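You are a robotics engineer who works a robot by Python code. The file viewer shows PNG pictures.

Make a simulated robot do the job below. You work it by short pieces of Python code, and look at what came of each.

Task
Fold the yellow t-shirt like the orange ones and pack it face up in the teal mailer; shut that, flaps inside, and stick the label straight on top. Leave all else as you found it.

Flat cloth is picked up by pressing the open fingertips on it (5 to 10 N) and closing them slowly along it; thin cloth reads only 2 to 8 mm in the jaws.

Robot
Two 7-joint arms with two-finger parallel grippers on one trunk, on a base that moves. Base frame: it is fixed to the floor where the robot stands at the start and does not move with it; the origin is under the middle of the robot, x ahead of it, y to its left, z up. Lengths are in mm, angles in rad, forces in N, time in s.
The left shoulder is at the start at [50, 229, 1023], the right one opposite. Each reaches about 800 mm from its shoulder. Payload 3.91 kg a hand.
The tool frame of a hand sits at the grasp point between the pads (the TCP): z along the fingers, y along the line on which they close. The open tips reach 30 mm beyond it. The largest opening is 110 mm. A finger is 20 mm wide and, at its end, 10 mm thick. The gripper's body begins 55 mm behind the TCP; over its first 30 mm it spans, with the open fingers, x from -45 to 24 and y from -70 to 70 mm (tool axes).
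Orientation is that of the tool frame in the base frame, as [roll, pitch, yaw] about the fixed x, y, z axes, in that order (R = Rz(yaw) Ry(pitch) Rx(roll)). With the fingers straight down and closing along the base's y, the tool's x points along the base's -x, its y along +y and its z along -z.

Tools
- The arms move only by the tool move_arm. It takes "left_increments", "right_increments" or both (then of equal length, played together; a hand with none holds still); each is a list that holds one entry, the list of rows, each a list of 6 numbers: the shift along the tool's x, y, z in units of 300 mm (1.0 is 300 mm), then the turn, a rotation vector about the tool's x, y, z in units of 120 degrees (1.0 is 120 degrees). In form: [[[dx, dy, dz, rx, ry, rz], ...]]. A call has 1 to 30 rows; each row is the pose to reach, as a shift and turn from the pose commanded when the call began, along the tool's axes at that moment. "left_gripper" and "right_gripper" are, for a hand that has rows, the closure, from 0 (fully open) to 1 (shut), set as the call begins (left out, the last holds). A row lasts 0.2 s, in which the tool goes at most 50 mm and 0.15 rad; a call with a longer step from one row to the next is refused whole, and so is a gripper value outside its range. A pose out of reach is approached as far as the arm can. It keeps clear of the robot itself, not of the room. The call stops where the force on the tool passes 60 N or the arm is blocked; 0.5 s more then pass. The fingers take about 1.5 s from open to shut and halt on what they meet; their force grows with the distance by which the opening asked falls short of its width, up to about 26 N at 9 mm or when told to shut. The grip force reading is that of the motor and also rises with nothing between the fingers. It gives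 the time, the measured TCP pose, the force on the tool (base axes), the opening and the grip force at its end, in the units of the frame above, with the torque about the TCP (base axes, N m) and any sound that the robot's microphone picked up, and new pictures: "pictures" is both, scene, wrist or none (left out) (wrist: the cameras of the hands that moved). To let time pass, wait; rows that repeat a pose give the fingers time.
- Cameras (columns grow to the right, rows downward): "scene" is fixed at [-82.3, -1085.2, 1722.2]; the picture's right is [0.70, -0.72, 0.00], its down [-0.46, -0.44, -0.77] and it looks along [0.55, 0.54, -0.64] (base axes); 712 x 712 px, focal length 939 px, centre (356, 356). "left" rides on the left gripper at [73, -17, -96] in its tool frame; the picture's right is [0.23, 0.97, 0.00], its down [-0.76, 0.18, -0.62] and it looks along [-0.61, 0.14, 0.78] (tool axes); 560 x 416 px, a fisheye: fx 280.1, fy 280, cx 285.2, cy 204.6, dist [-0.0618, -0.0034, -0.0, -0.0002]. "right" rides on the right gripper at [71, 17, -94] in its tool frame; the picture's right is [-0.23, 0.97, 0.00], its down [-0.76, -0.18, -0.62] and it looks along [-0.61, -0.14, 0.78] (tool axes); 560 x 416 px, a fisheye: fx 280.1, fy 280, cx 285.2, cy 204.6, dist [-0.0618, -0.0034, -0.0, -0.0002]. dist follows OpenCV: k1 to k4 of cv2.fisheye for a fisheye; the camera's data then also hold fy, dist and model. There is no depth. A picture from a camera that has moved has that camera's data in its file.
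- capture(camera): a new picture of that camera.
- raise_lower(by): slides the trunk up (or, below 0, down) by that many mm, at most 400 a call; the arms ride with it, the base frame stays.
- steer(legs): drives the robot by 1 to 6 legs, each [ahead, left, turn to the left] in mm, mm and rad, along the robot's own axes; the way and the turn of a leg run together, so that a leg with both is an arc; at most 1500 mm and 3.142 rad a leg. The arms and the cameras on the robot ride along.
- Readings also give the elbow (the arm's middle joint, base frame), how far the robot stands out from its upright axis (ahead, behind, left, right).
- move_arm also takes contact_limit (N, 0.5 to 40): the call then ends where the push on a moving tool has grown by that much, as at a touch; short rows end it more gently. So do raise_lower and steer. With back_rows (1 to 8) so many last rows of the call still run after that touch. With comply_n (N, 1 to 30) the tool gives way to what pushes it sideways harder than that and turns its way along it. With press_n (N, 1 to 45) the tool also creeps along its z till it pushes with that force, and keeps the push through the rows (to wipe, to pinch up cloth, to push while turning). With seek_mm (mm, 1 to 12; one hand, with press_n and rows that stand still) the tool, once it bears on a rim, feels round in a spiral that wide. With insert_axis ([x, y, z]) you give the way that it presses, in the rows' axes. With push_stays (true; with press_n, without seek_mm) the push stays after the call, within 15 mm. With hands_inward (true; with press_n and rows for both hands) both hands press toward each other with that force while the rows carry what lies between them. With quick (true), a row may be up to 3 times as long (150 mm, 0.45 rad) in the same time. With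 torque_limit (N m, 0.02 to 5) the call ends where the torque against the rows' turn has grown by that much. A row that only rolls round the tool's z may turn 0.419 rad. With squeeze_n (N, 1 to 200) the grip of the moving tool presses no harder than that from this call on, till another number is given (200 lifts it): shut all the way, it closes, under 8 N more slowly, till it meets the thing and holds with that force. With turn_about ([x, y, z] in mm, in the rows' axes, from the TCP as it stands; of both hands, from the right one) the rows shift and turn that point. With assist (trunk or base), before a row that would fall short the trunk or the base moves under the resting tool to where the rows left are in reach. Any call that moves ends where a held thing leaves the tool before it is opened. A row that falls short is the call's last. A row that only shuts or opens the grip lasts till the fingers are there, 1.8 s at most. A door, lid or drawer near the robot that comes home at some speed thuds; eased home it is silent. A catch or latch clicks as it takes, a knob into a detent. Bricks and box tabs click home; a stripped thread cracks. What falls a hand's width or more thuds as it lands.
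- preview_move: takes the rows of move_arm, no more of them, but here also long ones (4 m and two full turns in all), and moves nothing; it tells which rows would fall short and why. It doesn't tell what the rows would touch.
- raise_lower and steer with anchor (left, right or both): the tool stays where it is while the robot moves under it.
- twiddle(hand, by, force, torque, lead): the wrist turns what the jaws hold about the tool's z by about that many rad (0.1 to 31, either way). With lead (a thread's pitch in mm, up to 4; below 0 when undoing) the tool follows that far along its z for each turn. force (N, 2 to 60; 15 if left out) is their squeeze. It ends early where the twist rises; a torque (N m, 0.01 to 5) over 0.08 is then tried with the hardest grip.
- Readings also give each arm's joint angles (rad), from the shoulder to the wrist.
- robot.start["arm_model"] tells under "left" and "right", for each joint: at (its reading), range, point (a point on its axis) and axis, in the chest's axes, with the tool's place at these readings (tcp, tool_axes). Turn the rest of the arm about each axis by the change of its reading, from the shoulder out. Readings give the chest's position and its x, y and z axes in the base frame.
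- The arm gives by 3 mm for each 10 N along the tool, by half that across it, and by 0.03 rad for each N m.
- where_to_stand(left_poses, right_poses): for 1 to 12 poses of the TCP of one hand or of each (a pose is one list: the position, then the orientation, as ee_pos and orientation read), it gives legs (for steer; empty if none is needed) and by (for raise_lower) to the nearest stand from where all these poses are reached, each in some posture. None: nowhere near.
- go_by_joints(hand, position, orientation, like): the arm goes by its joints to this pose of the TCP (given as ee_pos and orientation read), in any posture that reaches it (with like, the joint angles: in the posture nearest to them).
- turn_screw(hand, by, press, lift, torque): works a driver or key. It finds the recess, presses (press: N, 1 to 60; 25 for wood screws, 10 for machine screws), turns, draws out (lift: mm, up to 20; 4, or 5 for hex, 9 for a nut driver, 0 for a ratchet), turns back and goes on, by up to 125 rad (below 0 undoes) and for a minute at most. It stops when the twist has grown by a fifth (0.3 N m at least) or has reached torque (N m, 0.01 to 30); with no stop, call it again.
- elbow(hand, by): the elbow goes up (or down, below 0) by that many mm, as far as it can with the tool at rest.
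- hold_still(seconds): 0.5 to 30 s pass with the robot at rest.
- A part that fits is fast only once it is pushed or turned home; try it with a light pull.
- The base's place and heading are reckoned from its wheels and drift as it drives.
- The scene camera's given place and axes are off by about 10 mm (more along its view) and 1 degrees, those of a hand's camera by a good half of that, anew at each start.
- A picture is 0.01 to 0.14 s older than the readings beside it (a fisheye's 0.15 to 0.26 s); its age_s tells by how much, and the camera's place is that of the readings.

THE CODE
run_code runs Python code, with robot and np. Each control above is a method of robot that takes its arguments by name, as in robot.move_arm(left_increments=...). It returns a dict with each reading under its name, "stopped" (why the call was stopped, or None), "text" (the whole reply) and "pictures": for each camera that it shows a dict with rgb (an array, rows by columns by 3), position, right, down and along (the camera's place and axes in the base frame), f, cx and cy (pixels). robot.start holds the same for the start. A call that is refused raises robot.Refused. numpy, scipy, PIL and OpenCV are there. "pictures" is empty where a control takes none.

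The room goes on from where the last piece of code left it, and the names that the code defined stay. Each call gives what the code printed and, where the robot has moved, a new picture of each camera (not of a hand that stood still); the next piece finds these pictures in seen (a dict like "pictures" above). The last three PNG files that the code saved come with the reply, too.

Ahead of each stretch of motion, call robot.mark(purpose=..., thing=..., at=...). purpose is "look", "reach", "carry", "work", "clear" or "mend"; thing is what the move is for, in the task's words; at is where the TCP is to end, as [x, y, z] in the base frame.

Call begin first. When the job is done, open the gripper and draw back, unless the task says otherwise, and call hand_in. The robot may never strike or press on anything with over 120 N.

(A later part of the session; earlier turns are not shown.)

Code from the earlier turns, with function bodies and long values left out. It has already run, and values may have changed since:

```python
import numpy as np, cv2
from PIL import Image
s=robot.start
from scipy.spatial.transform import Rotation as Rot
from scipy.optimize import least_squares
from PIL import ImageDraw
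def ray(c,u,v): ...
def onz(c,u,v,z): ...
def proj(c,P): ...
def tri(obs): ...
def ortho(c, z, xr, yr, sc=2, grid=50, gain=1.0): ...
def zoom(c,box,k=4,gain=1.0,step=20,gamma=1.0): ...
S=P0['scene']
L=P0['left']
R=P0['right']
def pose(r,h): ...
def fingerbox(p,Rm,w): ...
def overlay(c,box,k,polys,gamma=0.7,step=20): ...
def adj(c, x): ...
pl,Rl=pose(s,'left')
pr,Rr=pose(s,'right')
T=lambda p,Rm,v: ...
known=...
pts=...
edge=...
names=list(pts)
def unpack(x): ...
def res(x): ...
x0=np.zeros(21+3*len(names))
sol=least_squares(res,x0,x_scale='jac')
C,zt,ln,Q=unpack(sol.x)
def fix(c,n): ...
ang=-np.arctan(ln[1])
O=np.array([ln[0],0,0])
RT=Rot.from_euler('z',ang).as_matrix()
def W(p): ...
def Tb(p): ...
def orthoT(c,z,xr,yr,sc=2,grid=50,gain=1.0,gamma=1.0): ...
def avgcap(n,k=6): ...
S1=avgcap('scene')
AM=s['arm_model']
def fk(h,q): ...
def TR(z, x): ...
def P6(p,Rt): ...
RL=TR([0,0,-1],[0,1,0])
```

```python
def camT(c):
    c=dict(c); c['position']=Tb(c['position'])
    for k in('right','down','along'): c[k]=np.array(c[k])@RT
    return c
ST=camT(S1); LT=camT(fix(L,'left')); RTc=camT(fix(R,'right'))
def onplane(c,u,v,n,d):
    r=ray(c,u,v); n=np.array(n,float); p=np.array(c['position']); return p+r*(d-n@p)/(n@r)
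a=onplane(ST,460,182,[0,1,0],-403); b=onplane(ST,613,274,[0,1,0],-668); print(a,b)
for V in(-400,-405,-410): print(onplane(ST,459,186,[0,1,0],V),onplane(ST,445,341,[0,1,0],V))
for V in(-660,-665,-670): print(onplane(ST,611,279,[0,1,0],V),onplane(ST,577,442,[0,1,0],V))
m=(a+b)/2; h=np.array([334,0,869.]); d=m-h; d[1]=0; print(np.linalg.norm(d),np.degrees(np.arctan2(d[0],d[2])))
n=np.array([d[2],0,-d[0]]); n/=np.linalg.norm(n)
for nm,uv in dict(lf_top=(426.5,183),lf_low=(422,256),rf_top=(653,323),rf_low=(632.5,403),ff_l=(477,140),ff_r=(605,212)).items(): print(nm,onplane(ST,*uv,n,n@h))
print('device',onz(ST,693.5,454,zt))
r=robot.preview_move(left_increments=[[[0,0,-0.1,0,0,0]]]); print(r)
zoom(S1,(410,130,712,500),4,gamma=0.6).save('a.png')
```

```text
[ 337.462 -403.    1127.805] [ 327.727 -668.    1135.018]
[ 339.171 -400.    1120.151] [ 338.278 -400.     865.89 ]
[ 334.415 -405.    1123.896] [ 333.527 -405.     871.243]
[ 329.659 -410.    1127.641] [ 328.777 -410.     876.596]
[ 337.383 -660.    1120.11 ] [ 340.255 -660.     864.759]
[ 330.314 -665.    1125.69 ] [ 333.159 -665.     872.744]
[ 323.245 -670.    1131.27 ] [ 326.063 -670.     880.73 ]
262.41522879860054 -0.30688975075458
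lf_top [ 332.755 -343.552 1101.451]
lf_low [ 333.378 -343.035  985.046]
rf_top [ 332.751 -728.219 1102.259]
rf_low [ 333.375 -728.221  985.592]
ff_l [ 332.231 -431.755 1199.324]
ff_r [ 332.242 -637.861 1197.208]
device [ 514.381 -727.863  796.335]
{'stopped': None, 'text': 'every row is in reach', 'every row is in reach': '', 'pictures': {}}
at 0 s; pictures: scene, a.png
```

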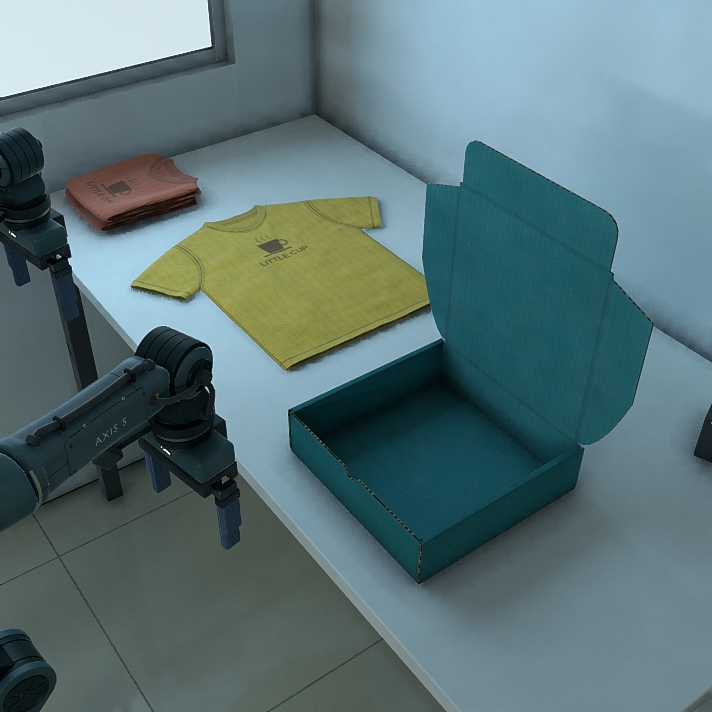

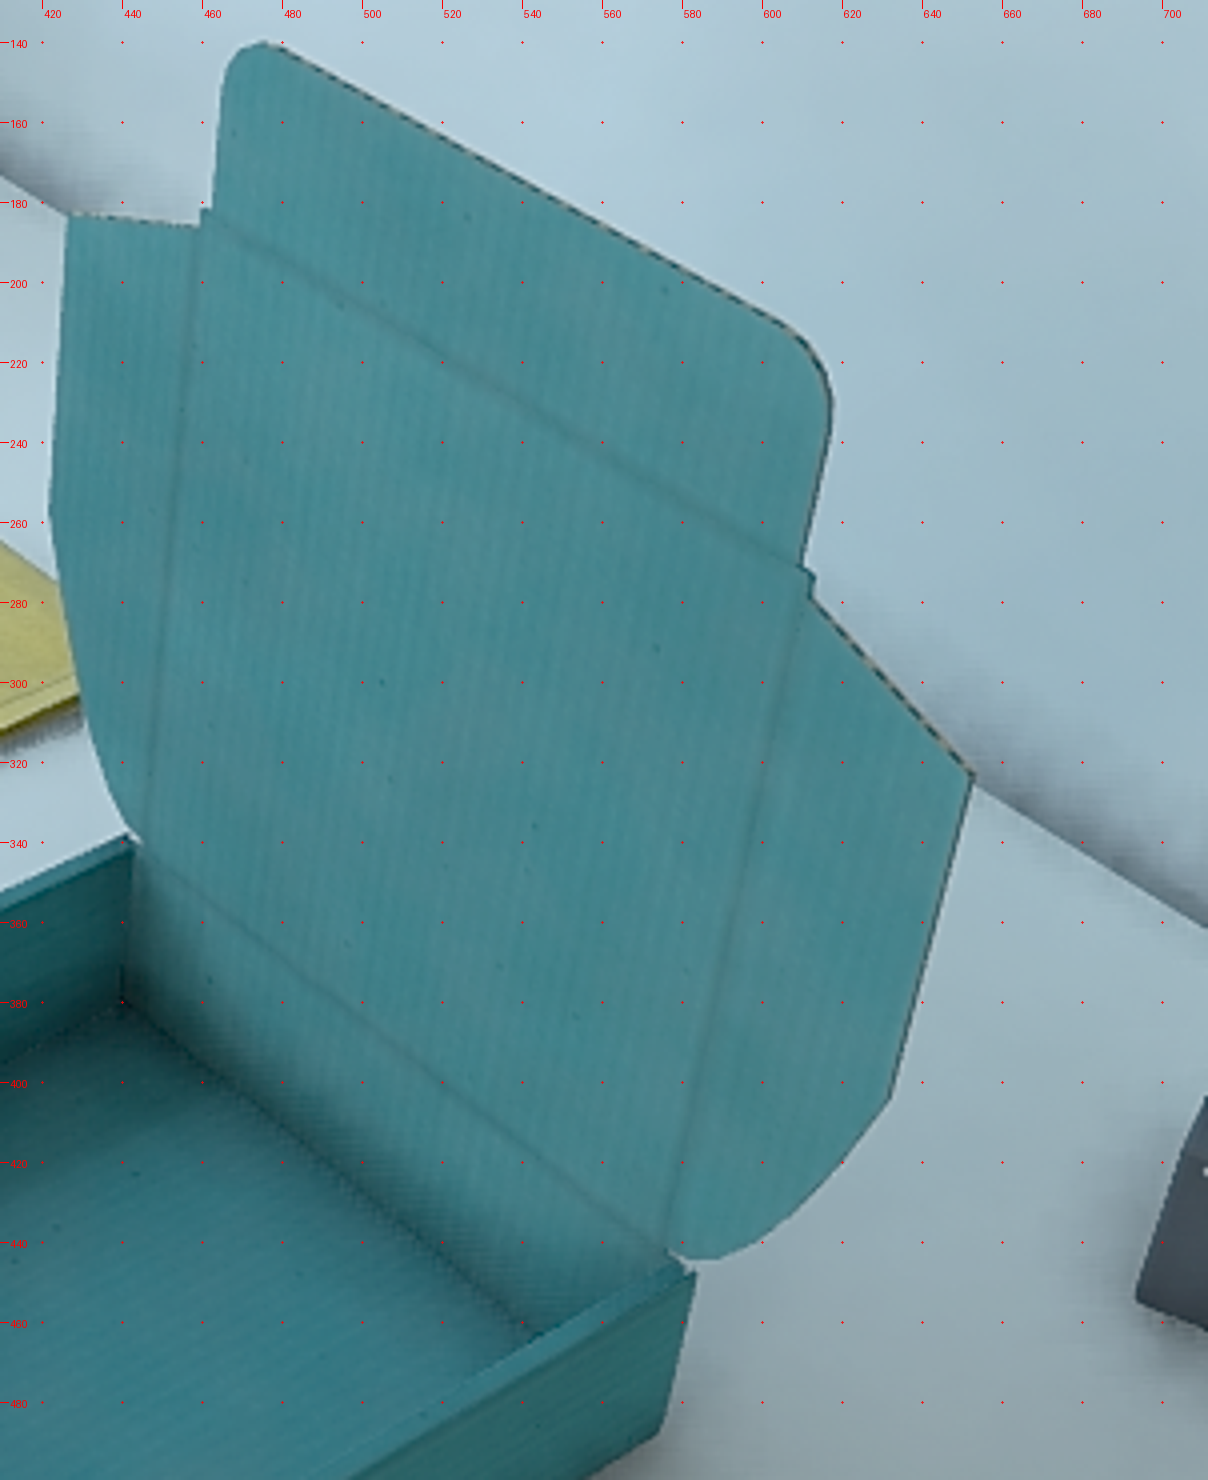

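```python
def jac(h,q):
    m=AM[h]; Rm=np.eye(3); t=np.zeros(3); P=[];A=[]
    for i in range(7):
        a=np.array(m['axis'][i]); a=a/np.linalg.norm(a); p=np.array(m['point'][i])
        P.append(Rm@p+t); A.append(Rm@a)
        Ri=Rot.from_rotvec(a*(q[i]-m['at'][i])).as_matrix()
        t=Rm@(p-Ri@p)+t; Rm=Rm@Ri
    tcp=Rm@np.array(m['tcp'])+t; P=np.array(P);A=np.array(A)
    U_,_,Vt=np.linalg.svd(Rm@np.array(m['tool_axes']).T)
    return tcp,U_@Vt,np.vstack([np.cross(A,tcp-P).T/300,A.T]),P
def ik(h,q,p,Rm,it=30):
    q=np.array(q,float); rg=np.array(AM[h]['range'])
    for _ in range(it):
        t,Rc,J,P=jac(h,q)
        e=np.r_[(p-t)/300,Rot.from_matrix(Rm@Rc.T).as_rotvec()]
        if np.linalg.norm(e)<1e-3: break
        mg=np.minimum(q-rg[:,0],rg[:,1]-q); w=np.clip(mg/0.3,0.02,1)
        dq=w*(J.T@np.linalg.solve((J*w)@J.T+1e-4*np.eye(6),e)); dq*=min(1,0.3/np.abs(dq).max())
        q=np.clip(q+dq,rg[:,0],rg[:,1])
    t,Rc,J,P=jac(h,q)
    return q,np.linalg.norm(p-t),P
from scipy.spatial.transform import Slerp
def simpath(h,q,stand,wps,show=True):
    # stand=(U,V,heading,chest z); wps list of (p,R) in table frame
    Rb=Rot.from_euler('z',stand[2]).as_matrix(); c=np.array([stand[0],stand[1],stand[3]])
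    p0,R0,_,_=jac(h,q); out=[]
    for p,Rm in wps:
        p1=Rb.T@(np.array(p,float)-c); R1=Rb.T@Rm; sl=Slerp([0,1],Rot.from_matrix([R0,R1]))
        for a in np.linspace(0,1,13)[1:]:
            q,e,P=ik(h,q,p0+(p1-p0)*a,sl(a).as_matrix())
        p0,R0=p1,R1; PT=P@Rb.T+c; out.append(PT)
        if show: print(h[0],np.round(p),'err',round(e,1),'q',np.round(q,2),'elb',np.round(PT[3]),'wr',np.round(PT[5]))
    return q,out
def tiltU(deg,x): a=np.radians(deg); return TR([np.sin(a),0,-np.cos(a)],x)
st=(-185,-80,0,1173)
for h,V in(('left',148),('right',-232)):
  for xs in (1,-1):
    x=[0,xs,0]; print(h,xs)
    simpath(h,s[h+'_joint angles'],st,[([413,V,900],tiltU(0,x)),([413,V,830],tiltU(0,x)),([400,V,1000],tiltU(15,x)),([470,V,1200],tiltU(40,x)),([300,V,1000],tiltU(45,x)),([130,V,845],tiltU(45,x)),([90,V,900],tiltU(35,x))])
```

```text
left 1
l [413 148 900] err 0.0 q [ 1.45  0.49 -1.64  1.    1.55 -1.41 -1.05] elb [ 146.  277. 1138.] wr [ 413.  148. 1090.]
l [413 148 830] err 0.0 q [ 1.33  0.43 -1.66  0.88  1.52 -1.29 -1.1 ] elb [ 147.  260. 1103.] wr [ 413.  148. 1020.]
l [ 400  148 1000] err 0.2 q [ 1.61  0.7  -1.61  1.44  1.43 -1.38 -0.82] elb [ 114.  334. 1183.] wr [ 351.  148. 1183.]
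l [ 470  148 1200] err 0.0 q [ 1.87  0.63 -1.5   1.28  1.3  -1.33 -0.89] elb [ 116.  315. 1252.] wr [ 348.  148. 1346.]
l [ 300  148 1000] err 0.0 q [ 1.55  1.08 -1.7   2.24  0.71 -1.21 -0.22] elb [  28.  413. 1168.] wr [ 166.  148. 1134.]
l [130 148 845] err 0.0 q [ 1.02  1.16 -2.03  2.49 -0.19 -1.33  0.23] elb [ -20.  426. 1093.] wr [ -4. 148. 979.]
l [ 90 148 900] err 95.0 q [ 1.12  1.34 -1.92  2.51  0.17 -1.39  0.05] elb [ -58.  447. 1128.] wr [  25.  181. 1015.]
left -1
l [413 148 900] err 0.0 q [ 1.5   0.48 -1.74  1.    1.63 -1.37  2.09] elb [ 148.  276. 1150.] wr [ 413.  148. 1090.]
l [413 148 830] err 0.0 q [ 1.38  0.42 -1.76  0.88  1.61 -1.25  2.04] elb [ 150.  259. 1114.] wr [ 413.  148. 1020.]
l [ 400  148 1000] err 0.2 q [ 1.69  0.7  -1.72  1.44  1.49 -1.32  2.33] elb [ 114.  333. 1200.] wr [ 351.  148. 1184.]
l [ 470  148 1200] err 0.0 q [ 1.94  0.63 -1.62  1.28  1.38 -1.27  2.26] elb [ 110.  315. 1267.] wr [ 348.  148. 1346.]
l [ 300  148 1000] err 0.0 q [ 1.64  1.07 -1.8   2.24  0.72 -1.18  2.95] elb [  30.  412. 1180.] wr [ 166.  148. 1134.]
l [130 148 845] err 0.0 q [ 0.13  1.15 -1.07  2.49 -0.2  -1.26  3.  ] elb [-107.  425. 1033.] wr [ -4. 148. 979.]
l [ 90 148 900] err 93.4 q [ 0.18  1.31 -0.96  2.51  0.17 -1.43  2.96] elb [-106.  444. 1080.] wr [  20.  180. 1010.]
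right 1
r [ 413 -232  900] err 169.6 q [-1.15  2.57  0.84  1.16  2.1  -1.06  2.21] elb [ 115. -465. 1270.] wr [ 392. -373. 1197.]
r [ 413 -232  830] err 217.6 q [-1.15  2.57  0.73  1.17  2.14 -0.89  2.2 ] elb [ 115. -467. 1268.] wr [ 389. -390. 1172.]
r [ 400 -232 1000] err 62.3 q [-1.15  2.57  1.03  1.42  1.75 -1.1   2.47] elb [ 115. -463. 1273.] wr [ 351. -286. 1213.]
r [ 470 -232 1200] err 60.7 q [-1.15  2.57  1.46  1.27  1.39 -1.26  2.41] elb [ 113. -461. 1281.] wr [ 348. -287. 1351.]
r [ 300 -232 1000] err 73.4 q [-1.15  2.39  1.15  2.21  0.76 -1.27  3.  ] elb [  86. -508. 1262.] wr [ 163. -229. 1184.]
r [ 130 -232  845] err 302.1 q [-1.15  2.57  1.13  2.51  0.46 -2.01  3.  ] elb [ 115. -463. 1275.] wr [  58. -191. 1159.]
r [  90 -232  900] err 226.2 q [-1.15  2.53  1.27  2.51  0.91 -1.91  3.  ] elb [ 110. -471. 1275.] wr [  56. -188. 1190.]
right -1
r [ 413 -232  900] err 169.5 q [-1.15  2.57  0.84  1.16  2.1  -1.06 -0.94] elb [ 115. -465. 1270.] wr [ 392. -373. 1197.]
r [ 413 -232  830] err 217.5 q [-1.15  2.57  0.73  1.17  2.14 -0.89 -0.94] elb [ 115. -467. 1268.] wr [ 389. -390. 1171.]
r [ 400 -232 1000] err 62.1 q [-1.15  2.57  1.03  1.42  1.75 -1.1  -0.67] elb [ 115. -463. 1273.] wr [ 351. -286. 1213.]
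r [ 470 -232 1200] err 60.5 q [-1.15  2.57  1.46  1.27  1.39 -1.26 -0.73] elb [ 113. -461. 1281.] wr [ 348. -287. 1351.]
r [ 300 -232 1000] err 0.2 q [-1.15  2.45  0.96  2.2   0.77 -1.13  0.21] elb [  97. -495. 1264.] wr [ 166. -232. 1134.]
r [ 130 -232  845] err 179.1 q [-1.15  2.57  0.49  2.51  0.13 -1.68  1.04] elb [ 114. -470. 1265.] wr [  51. -269. 1051.]
r [  90 -232  900] err 131.2 q [-1.15  2.57  0.62  2.51  0.45 -1.49  0.91] elb [ 115. -468. 1266.] wr [  57. -249. 1069.]
at 0 s; pictures: none, as the robot has not moved
```

```python
last=s
def stand(r=None):
    r=r or last; x,y,hd=r['robot x, y, heading']; p=Tb([x,y,0]); return np.array([p[0],p[1],hd-np.arctan2(RT[1,0],RT[0,0]),r['chest position'][2]])
def leg_to(U,V,hd,frm=None):
    st=stand() if frm is None else frm; d=np.array([U-st[0],V-st[1]]); th=hd-st[2]
    a=-(st[2]+th/2); v=np.array([[np.cos(a),-np.sin(a)],[np.sin(a),np.cos(a)]])@d/np.sinc(th/2/np.pi)
    return [float(v[0]),float(v[1]),float(th)]
def poseT(h,r=None):
    p,Rm=pose(r or last,h); return Tb(p),RT.T@Rm
def rep(r):
    global last; last=r
    print('t',r['clock'],'stopped:',r['stopped'],'stand',np.round(stand(),2))
    for h in('left','right'):
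        p,Rm=poseT(h)
        print(' ',h,'p',np.round(p,1),'z',np.round(Rm[:,2],2),'x',np.round(Rm[:,0],2),'F',np.round(np.array(r[h+'_ft_force'])@RT,1),'w',r[h+'_gripper_width'],'gf',r[h+'_grip_force'],'elb',np.round(Tb(r[h+'_elbow'])),'q',np.round(r[h+'_joint angles'],2))
    ex={k:v for k,v in r.items() if k not in s and k not in('pictures','text')}
    if ex: print('  extra',ex)
    return r
robot.mark(purpose='reach',thing='yellow t-shirt',at=list(W([413,-225,830])))
rep(robot.raise_lower(by=200))
lg=leg_to(-180,-90,0); print(lg)
r=rep(robot.steer(legs=[lg])); print(r['text'])
```

```text
t 3.1 stopped: None stand [-540.6  -105.67    0.19 1222.8 ]
  left p [-120.6  -69.3 1168.8] z [ 0.01 -0.01 -1.  ] x [-0.98 -0.19 -0.01] F [-0.   0.1  0.1] w 110.0 gf 0.1 elb [-247.  202. 1311.] q [ 1.86  0.12 -1.48  1.48  1.84 -1.7   1.4 ]
  right p [-131.3 -512.2 1131.7] z [-0.01  0.01 -1.  ] x [-0.98 -0.19  0.01] F [-0.1  0.4 -0.4] w 110.0 gf 0.1 elb [-416. -607. 1338.] q [ 0.36  1.97 -0.33  1.91  1.95 -1.5   0.19]
[360.9953435656743, -19.163723861283447, -0.19295174195735323]
t 5.5 stopped: None stand [-177.99  -89.7     0.   1223.  ]
  left p [ 241.4 -133.8 1170. ] z [ 0.   -0.01 -1.  ] x [-1.  0. -0.] F [-0.1  0.1  0. ] w 110.0 gf 0.1 elb [ 171.  155. 1312.] q [ 1.86  0.12 -1.48  1.48  1.84 -1.71  1.4 ]
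  right p [ 146.  -567.2 1133. ] z [-0.    0.01 -1.  ] x [-1.  0.  0.] F [ 0.2  0.2 -0.2] w 110.0 gf 0.1 elb [-150. -606. 1338.] q [ 0.36  1.97 -0.33  1.91  1.95 -1.5   0.18]
clock: 5.5
left_ee_pos: [762.1, -177.4, 1170.0]
left_orientation: [-3.135, 0.005, 2.948]
left_ft_force: [-0.1, 0.1, 0.0]
left_ft_torque: [-0.02, 0.01, 0.0]
left_gripper_width: 110.0
left_grip_force: 0.1
left_joint angles: [1.855, 0.115, -1.482, 1.478, 1.841, -1.707, 1.395]
left_elbow: [748.0, 120.0, 1312.0]
right_ee_pos: [585.8, -584.6, 1133.0]
right_orientation: [3.133, -0.005, 2.948]
right_ft_force: [0.2, 0.2, -0.2]
right_ft_torque: [-0.03, 0.03, -0.01]
right_gripper_width: 110.0
right_grip_force: 0.1
right_joint angles: [0.356, 1.974, -0.33, 1.908, 1.953, -1.501, 0.185]
right_elbow: [288.1, -566.0, 1338.1]
trunk travel left (down, up): [-443.0, 60.0]
robot x, y, heading: [358.8, -54.1, -0.191]
stands out: [460.0, 300.0, 300.0, 580.0]
chest position: [359.7, -52.9, 1223.0]
chest axes: [[0.9814, -0.1922, 0.0005], [0.1922, 0.9814, -0.0002], [-0.0005, 0.0003, 1.0]]
at 6 s; pictures: scene, right, left
```

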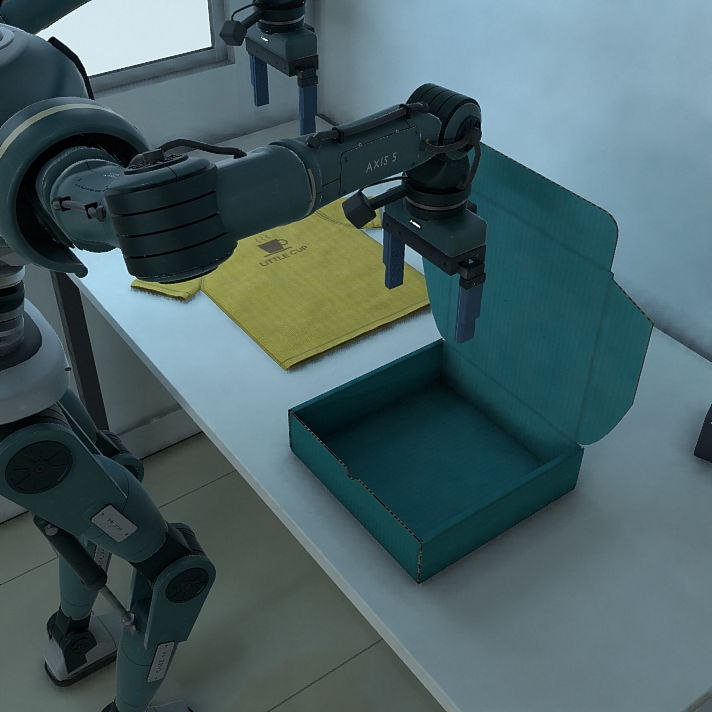

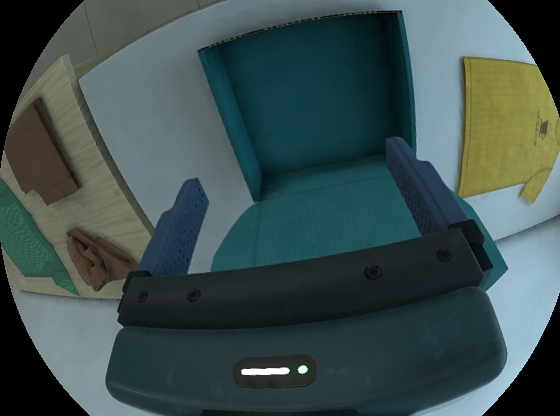

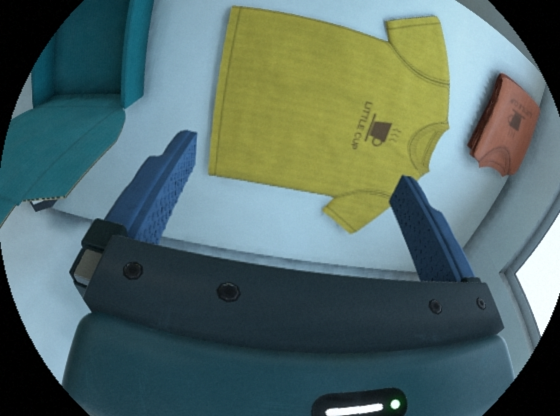

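```python
def cap(n,k=4):
    if n=='scene':
        c=dict(ST); c['rgb']=avgcap('scene',k)['rgb']; return c
    return camT(avgcap(n,k))
def oT(c,z,xr,yr,sc=2,grid=50,gain=1.0,gamma=1.0):
    return ortho(dict(c,rgb=((np.clip(c['rgb'].astype(float)*gain/255,0,1)**gamma)*255).astype(np.uint8)),z,xr,yr,sc,grid)
raw1={n:robot.capture(camera=n) for n in('left','right','scene')}; raw1={n:(q['pictures'][n] if 'pictures' in q else q) for n,q in raw1.items()}; r1=last
L2=cap('left');R2=cap('right');S2=cap('scene')
oT(L2,zt+4,(-20,700),(-450,500),1.6,gain=1.3).save('a.png')
oT(R2,zt+4,(-20,700),(-1000,100),1.4,gain=1.5).save('b.png')
overlay(S2,(220,20,520,360),4,list(fingerbox(*poseT('left'),110))+list(fingerbox(*poseT('right'),110))).save('c.png')
```

```text
at 6 s; pictures: a.png, b.png, c.png
```

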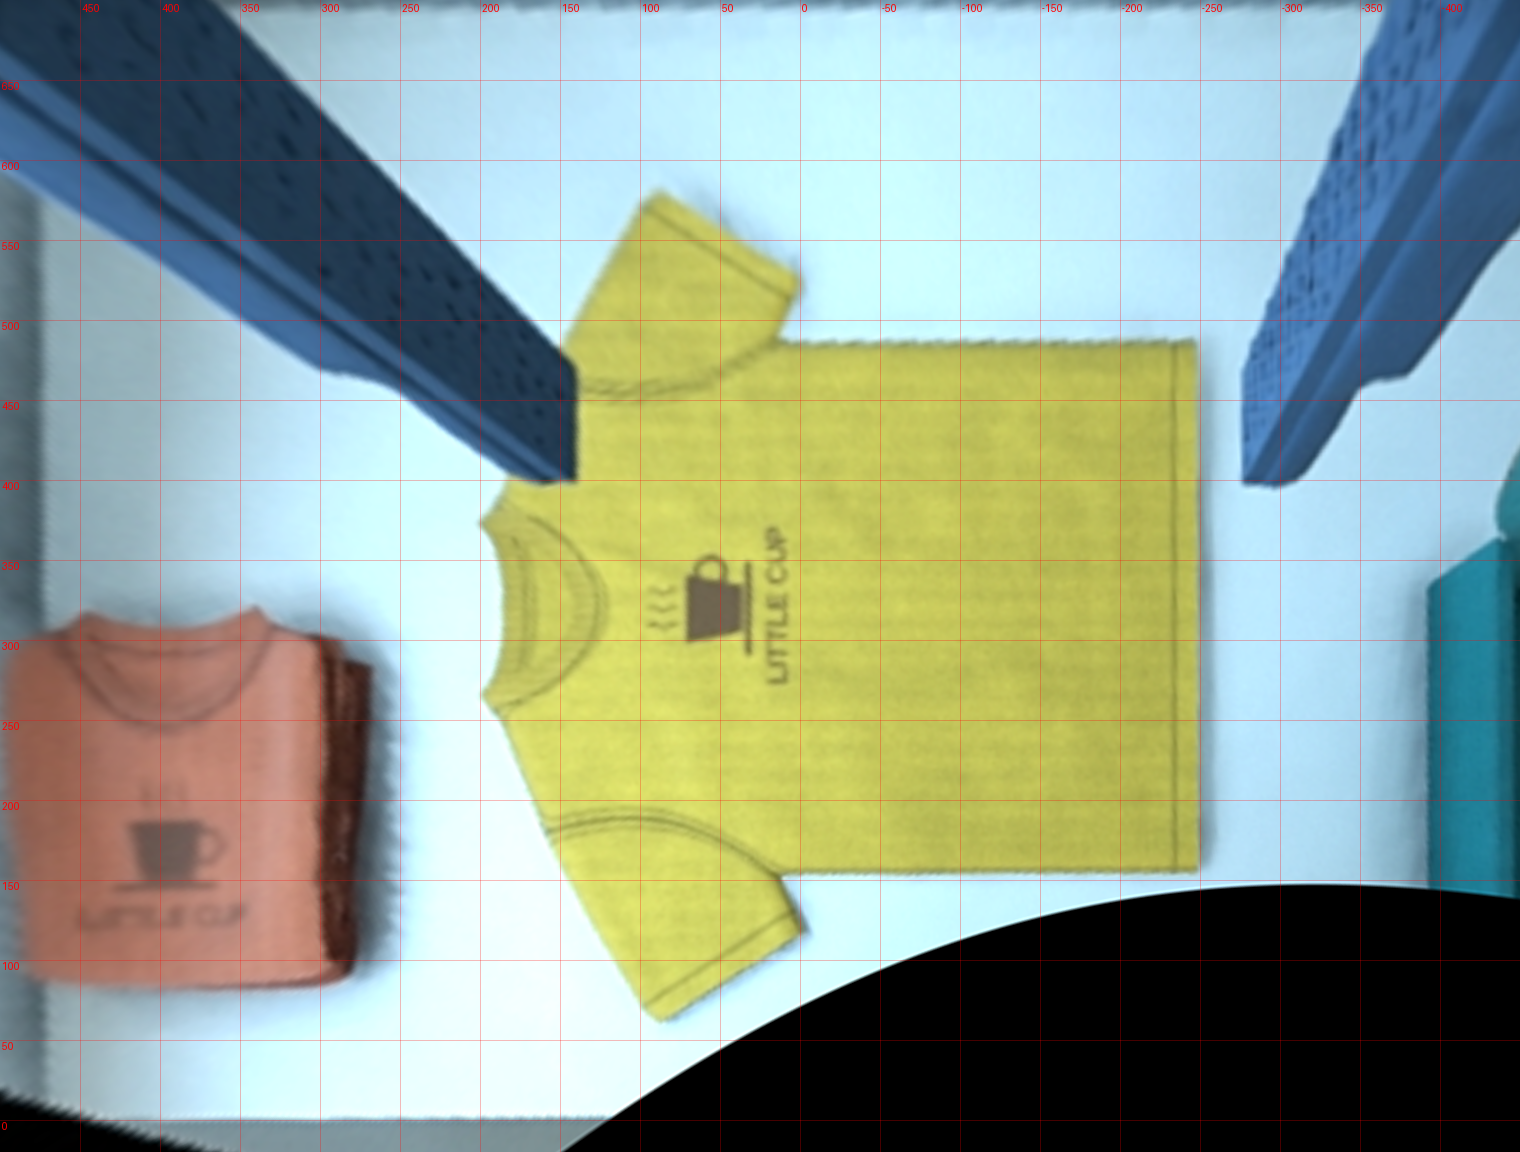

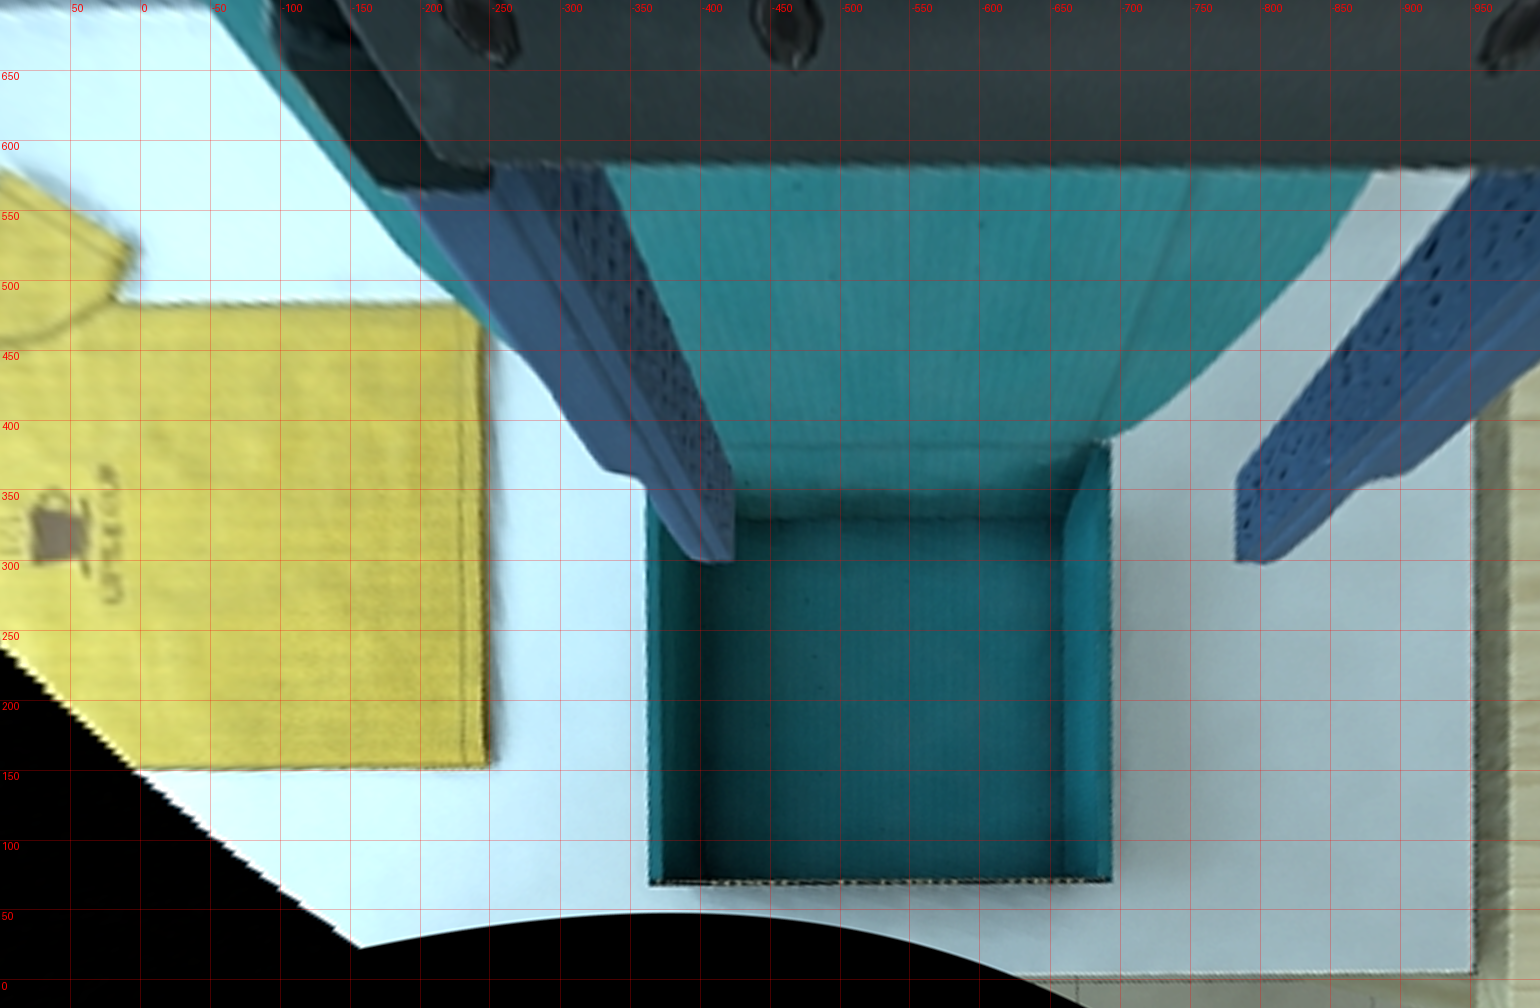

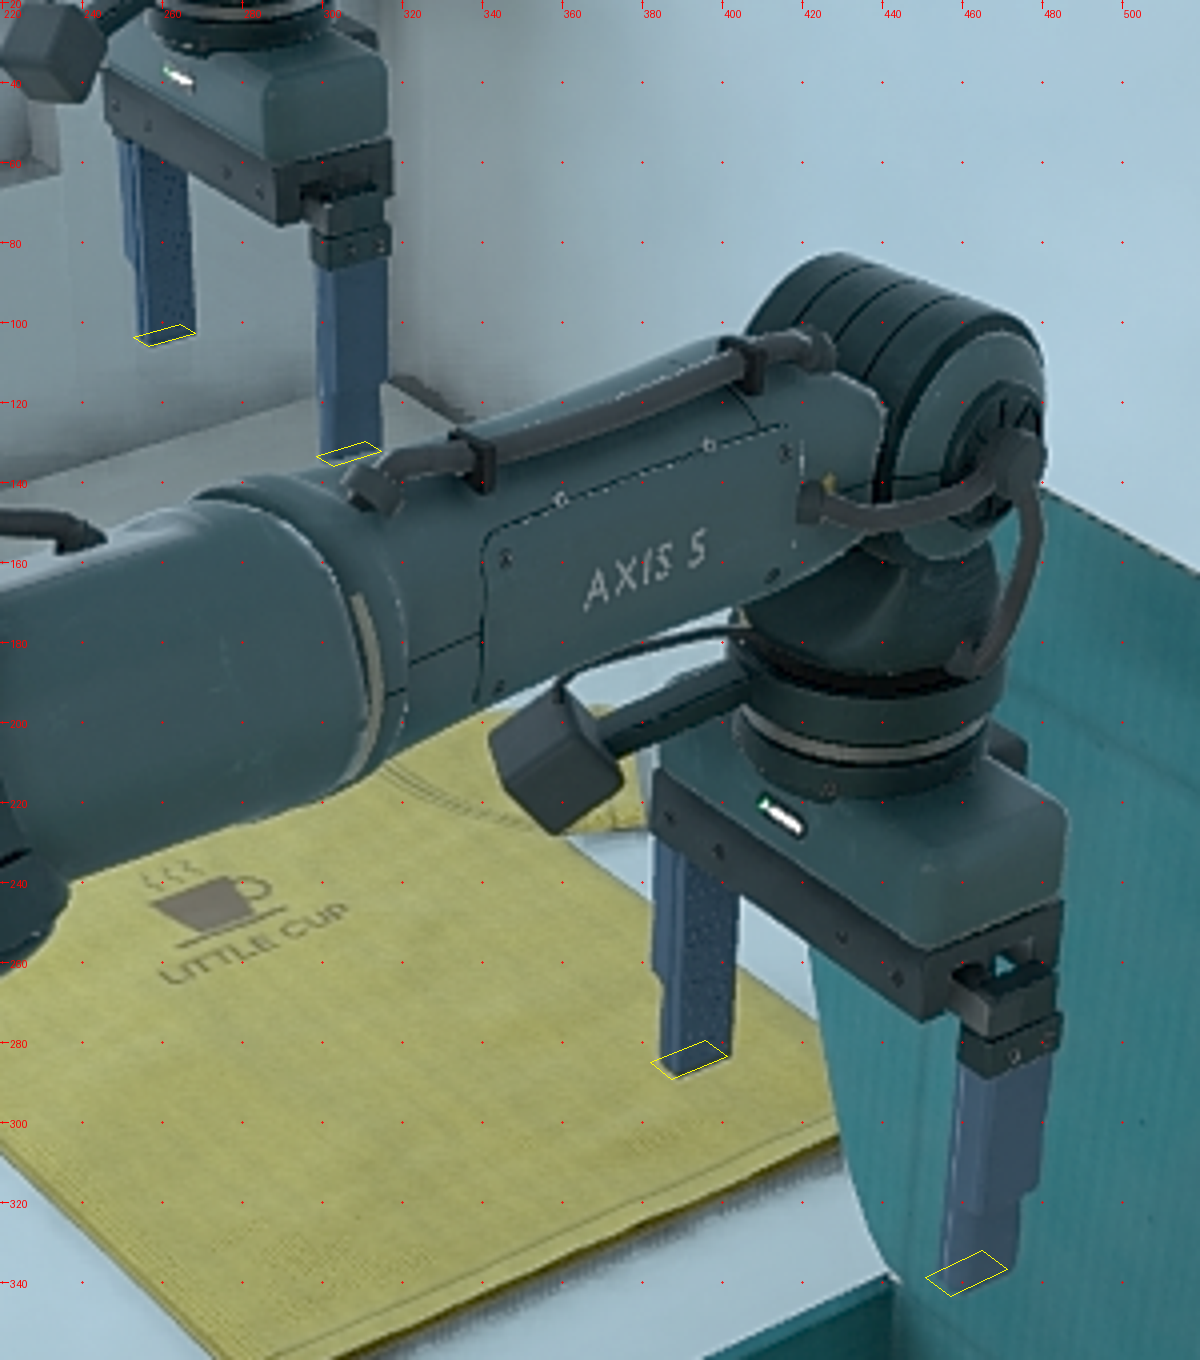

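```python
from scipy.interpolate import PchipInterpolator, CubicSpline
from scipy.spatial.transform import RotationSpline
def plan(paths,v=40,w=0.12,ease=True,n=None,lin=False):
    # paths: {hand:[(p,R),...]} same number of waypoints; returns {hand:[(p,R)...]} sampled
    full={h:[poseT(h)]+[(np.array(p,float),Rm) for p,Rm in wp] for h,wp in paths.items()}
    m=len(next(iter(full.values())))
    seg=[max(max(np.linalg.norm(f[i+1][0]-f[i][0])/v,Rot.from_matrix(f[i+1][1]@f[i][1].T).magnitude()/w,0.05) for f in full.values()) for i in range(m-1)]
    t=np.r_[0,np.cumsum(seg)]; tt=np.linspace(0,t[-1],400); dense={}
    for h,f in full.items():
        Pp=np.array([a for a,_ in f])
        pp=np.stack([np.interp(tt,t,Pp[:,k]) for k in range(3)],1) if lin else PchipInterpolator(t,Pp)(tt)
        dense[h]=(pp,Slerp(t,Rot.from_matrix([b for _,b in f]))(np.clip(tt,0,t[-1])))
    ds=np.max([np.maximum(np.linalg.norm(np.diff(pp,axis=0),axis=1)/v,(rr[1:]*rr[:-1].inv()).magnitude()/w) for pp,rr in dense.values()],0)
    S_=np.r_[0,np.cumsum(ds+1e-9)]
    if n is None: n=max(1,int(np.ceil(S_[-1]+(2 if ease and S_[-1]>1.5 else 0))))
    sp=np.ones(n)
    if ease and n>=5: sp[0]=sp[-1]=0.33; sp[1]=sp[-2]=0.67
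    elif ease and n>=3: sp[0]=sp[-1]=0.5
    sv=np.cumsum(sp)/sp.sum()*S_[-1]; ti=np.clip(np.interp(sv,S_,tt),0,t[-1])
    out={}
    for h,(pp,rr) in dense.items():
        sl=Slerp(tt,rr)(np.clip(ti,0,tt[-1])).as_matrix()
        out[h]=[(np.array([np.interp(a,tt,pp[:,k]) for k in range(3)]),sl[i]) for i,a in enumerate(ti)]
    return out
def rows(h,ps):
    p0,R0=poseT(h)
    return [[float(a) for a in np.r_[R0.T@(p-p0)/300,Rot.from_matrix(R0.T@Rm).as_rotvec()/np.radians(120)]] for p,Rm in ps]
def gc(wd): return float(np.clip(1-wd/110,0,1))
def prev(paths,**kw):
    pl=plan(paths,**kw); print('rows',len(next(iter(pl.values()))))
    print(robot.preview_move(**{h+'_increments':[rows(h,ps[-30:] if len(ps)<=30 else ps[::-1][::2][::-1])] for h,ps in pl.items()})['text'])
def go(paths,grip=None,v=40,w=0.12,ease=True,n=None,lin=False,hold=0,**kw):
    pl=plan(paths,v,w,ease,n,lin)
    a={h+'_increments':[rows(h,ps+[ps[-1]]*hold)] for h,ps in pl.items()}
    for h,g in (grip or {}).items(): a[h+'_gripper']=gc(g)
    return rep(robot.move_arm(**a,**kw))
def still(hands,n=1,grip=None,**kw):
    a={h+'_increments':[[[0.]*6]*n] for h in hands}
    for h,g in (grip or {}).items(): a[h+'_gripper']=gc(g)
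    return rep(robot.move_arm(**a,**kw))
XL=[0,1,0];XR=[0,-1,0]
prev({'left':[([380,120,1000],tiltU(0,XL)),([411,148,870],tiltU(0,XL))],'right':[([260,-260,1050],tiltU(0,[-.5,-1,0])),([411,-225,870],tiltU(0,XR))]},v=45,w=.14)
st=stand(); c=np.array([st[0],st[1],st[3]])
qs,e,P=ik('right',[1.25,.45,-1.65,.9,1.5,-1.3,-1.1],np.array([400,-215,930])-c,tiltU(0,XR),100); print(qs,e,P+c)
q0=np.array(last['right_joint angles'])
for a in np.linspace(0,1,11):
    t,Rm,_,P=jac('right',q0+(qs-q0)*a); print(round(a,1),np.round(t+c),np.round(Rm[:,2],2),np.round(P[3]+c),np.round(P[5]+c))
```

```text
rows 19
every row is in reach
[ 1.405  0.325 -1.625  1.051  1.486 -1.401 -0.834] 0.010813671555721308 [[-127.99  -254.304 1223.   ]
 [-127.99  -318.704 1223.   ]
 [ -41.082 -348.383 1208.479]
 [ 167.872 -398.862 1172.514]
 [ 251.053 -350.237 1154.602]
 [ 399.888 -215.037 1120.012]
 [ 399.938 -215.041 1065.01 ]]
0.0 [ 146. -568. 1133.] [-0.01  0.01 -1.  ] [-151. -606. 1338.] [ 147. -569. 1323.]
0.1 [ 163. -575. 1092.] [ 0.02  0.13 -0.99] [-141. -622. 1289.] [ 159. -599. 1281.]
0.2 [ 186. -567. 1049.] [ 0.03  0.23 -0.97] [-120. -629. 1242.] [ 180. -611. 1233.]
0.3 [ 213. -544. 1006.] [ 0.02  0.32 -0.95] [ -90. -626. 1200.] [ 209. -604. 1187.]
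0.4 [ 242. -508.  969.] [-0.01  0.37 -0.93] [ -53. -615. 1166.] [ 244. -579. 1145.]
0.5 [ 273. -463.  940.] [-0.05  0.39 -0.92] [ -11. -595. 1141.] [ 282. -537. 1114.]
0.6 [ 302. -411.  919.] [-0.09  0.38 -0.92] [  32. -567. 1128.] [ 319. -483. 1094.]
0.7 [ 329. -357.  908.] [-0.12  0.33 -0.94] [  75. -532. 1125.] [ 351. -420. 1086.]
0.8 [ 353. -306.  906.] [-0.12  0.25 -0.96] [ 113. -492. 1132.] [ 376. -352. 1089.]
0.9 [ 377. -258.  913.] [-0.08  0.13 -0.99] [ 145. -447. 1149.] [ 392. -283. 1101.]
1.0 [ 400. -215.  930.] [-0. -0. -1.] [ 168. -399. 1173.] [ 400. -215. 1120.]
at 6 s; pictures: scene
```

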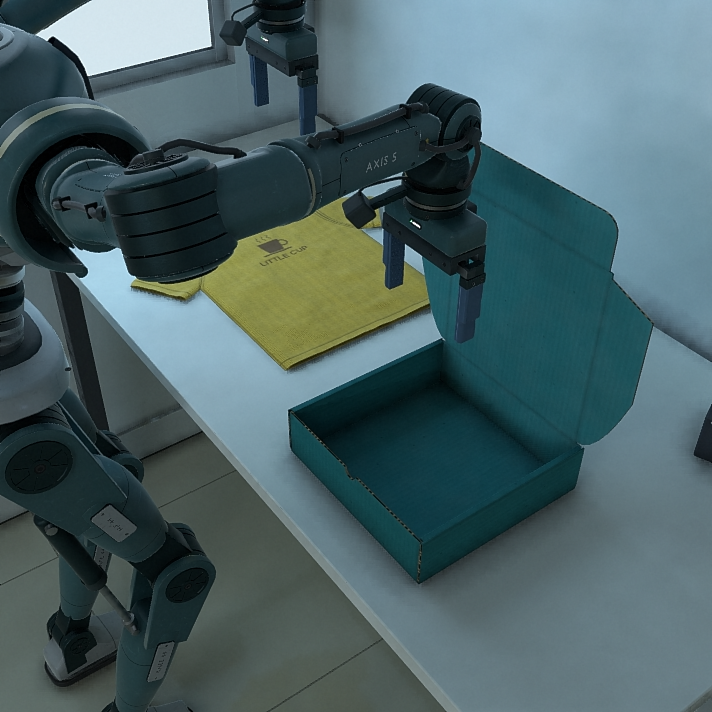

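```python
robot.mark(purpose='reach',thing='yellow t-shirt',at=list(W([411,-224,830])))
paths={'left':[([340,50,1060],tiltU(0,[-.6,1,0])),([405,143,935],tiltU(0,XL)),([411,148,855],tiltU(0,XL))],
'right':[([250,-235,1050],tiltU(0,[-.6,-1,0])),([400,-205,935],tiltU(0,XR)),([411,-224,855],tiltU(0,XR))]}
prev(paths,v=42,w=.13)
r=go(paths,grip={'left':54,'right':54},v=42,w=.13)
L2=cap('left');R2=cap('right')
zoom(L2,(0,0,560,416),3,step=0).save('a.png');zoom(R2,(0,0,560,416),3,step=0).save('b.png')
```

```text
rows 19
every row is in reach
t 12.0 stopped: None stand [-176.31  -87.85    0.   1222.1 ]
  left p [411.8 148.  854.4] z [ 0.  0. -1.] x [-0.  1.  0.] F [ 0.2 -0.2  0. ] w 53.8 gf 0.1 elb [ 149.  259. 1137.] q [ 1.27  0.46 -1.62  0.9   1.47 -1.26 -1.1 ]
  right p [ 412.  -224.   853.3] z [-0. -0. -1.] x [-0.01 -1.    0.  ] F [-0.1  0.7 -0.4] w 53.8 gf 0.0 elb [ 163. -371. 1124.] q [ 1.24  0.23 -1.55  0.82  1.37 -1.32 -0.96]
  extra {"left joints allow a turn about the tool's z of": [1.745, -4.014], "right joints allow a turn about the tool's z of": [4.014, -1.92]}
at 12 s; pictures: scene, right, left, a.png, b.png
```

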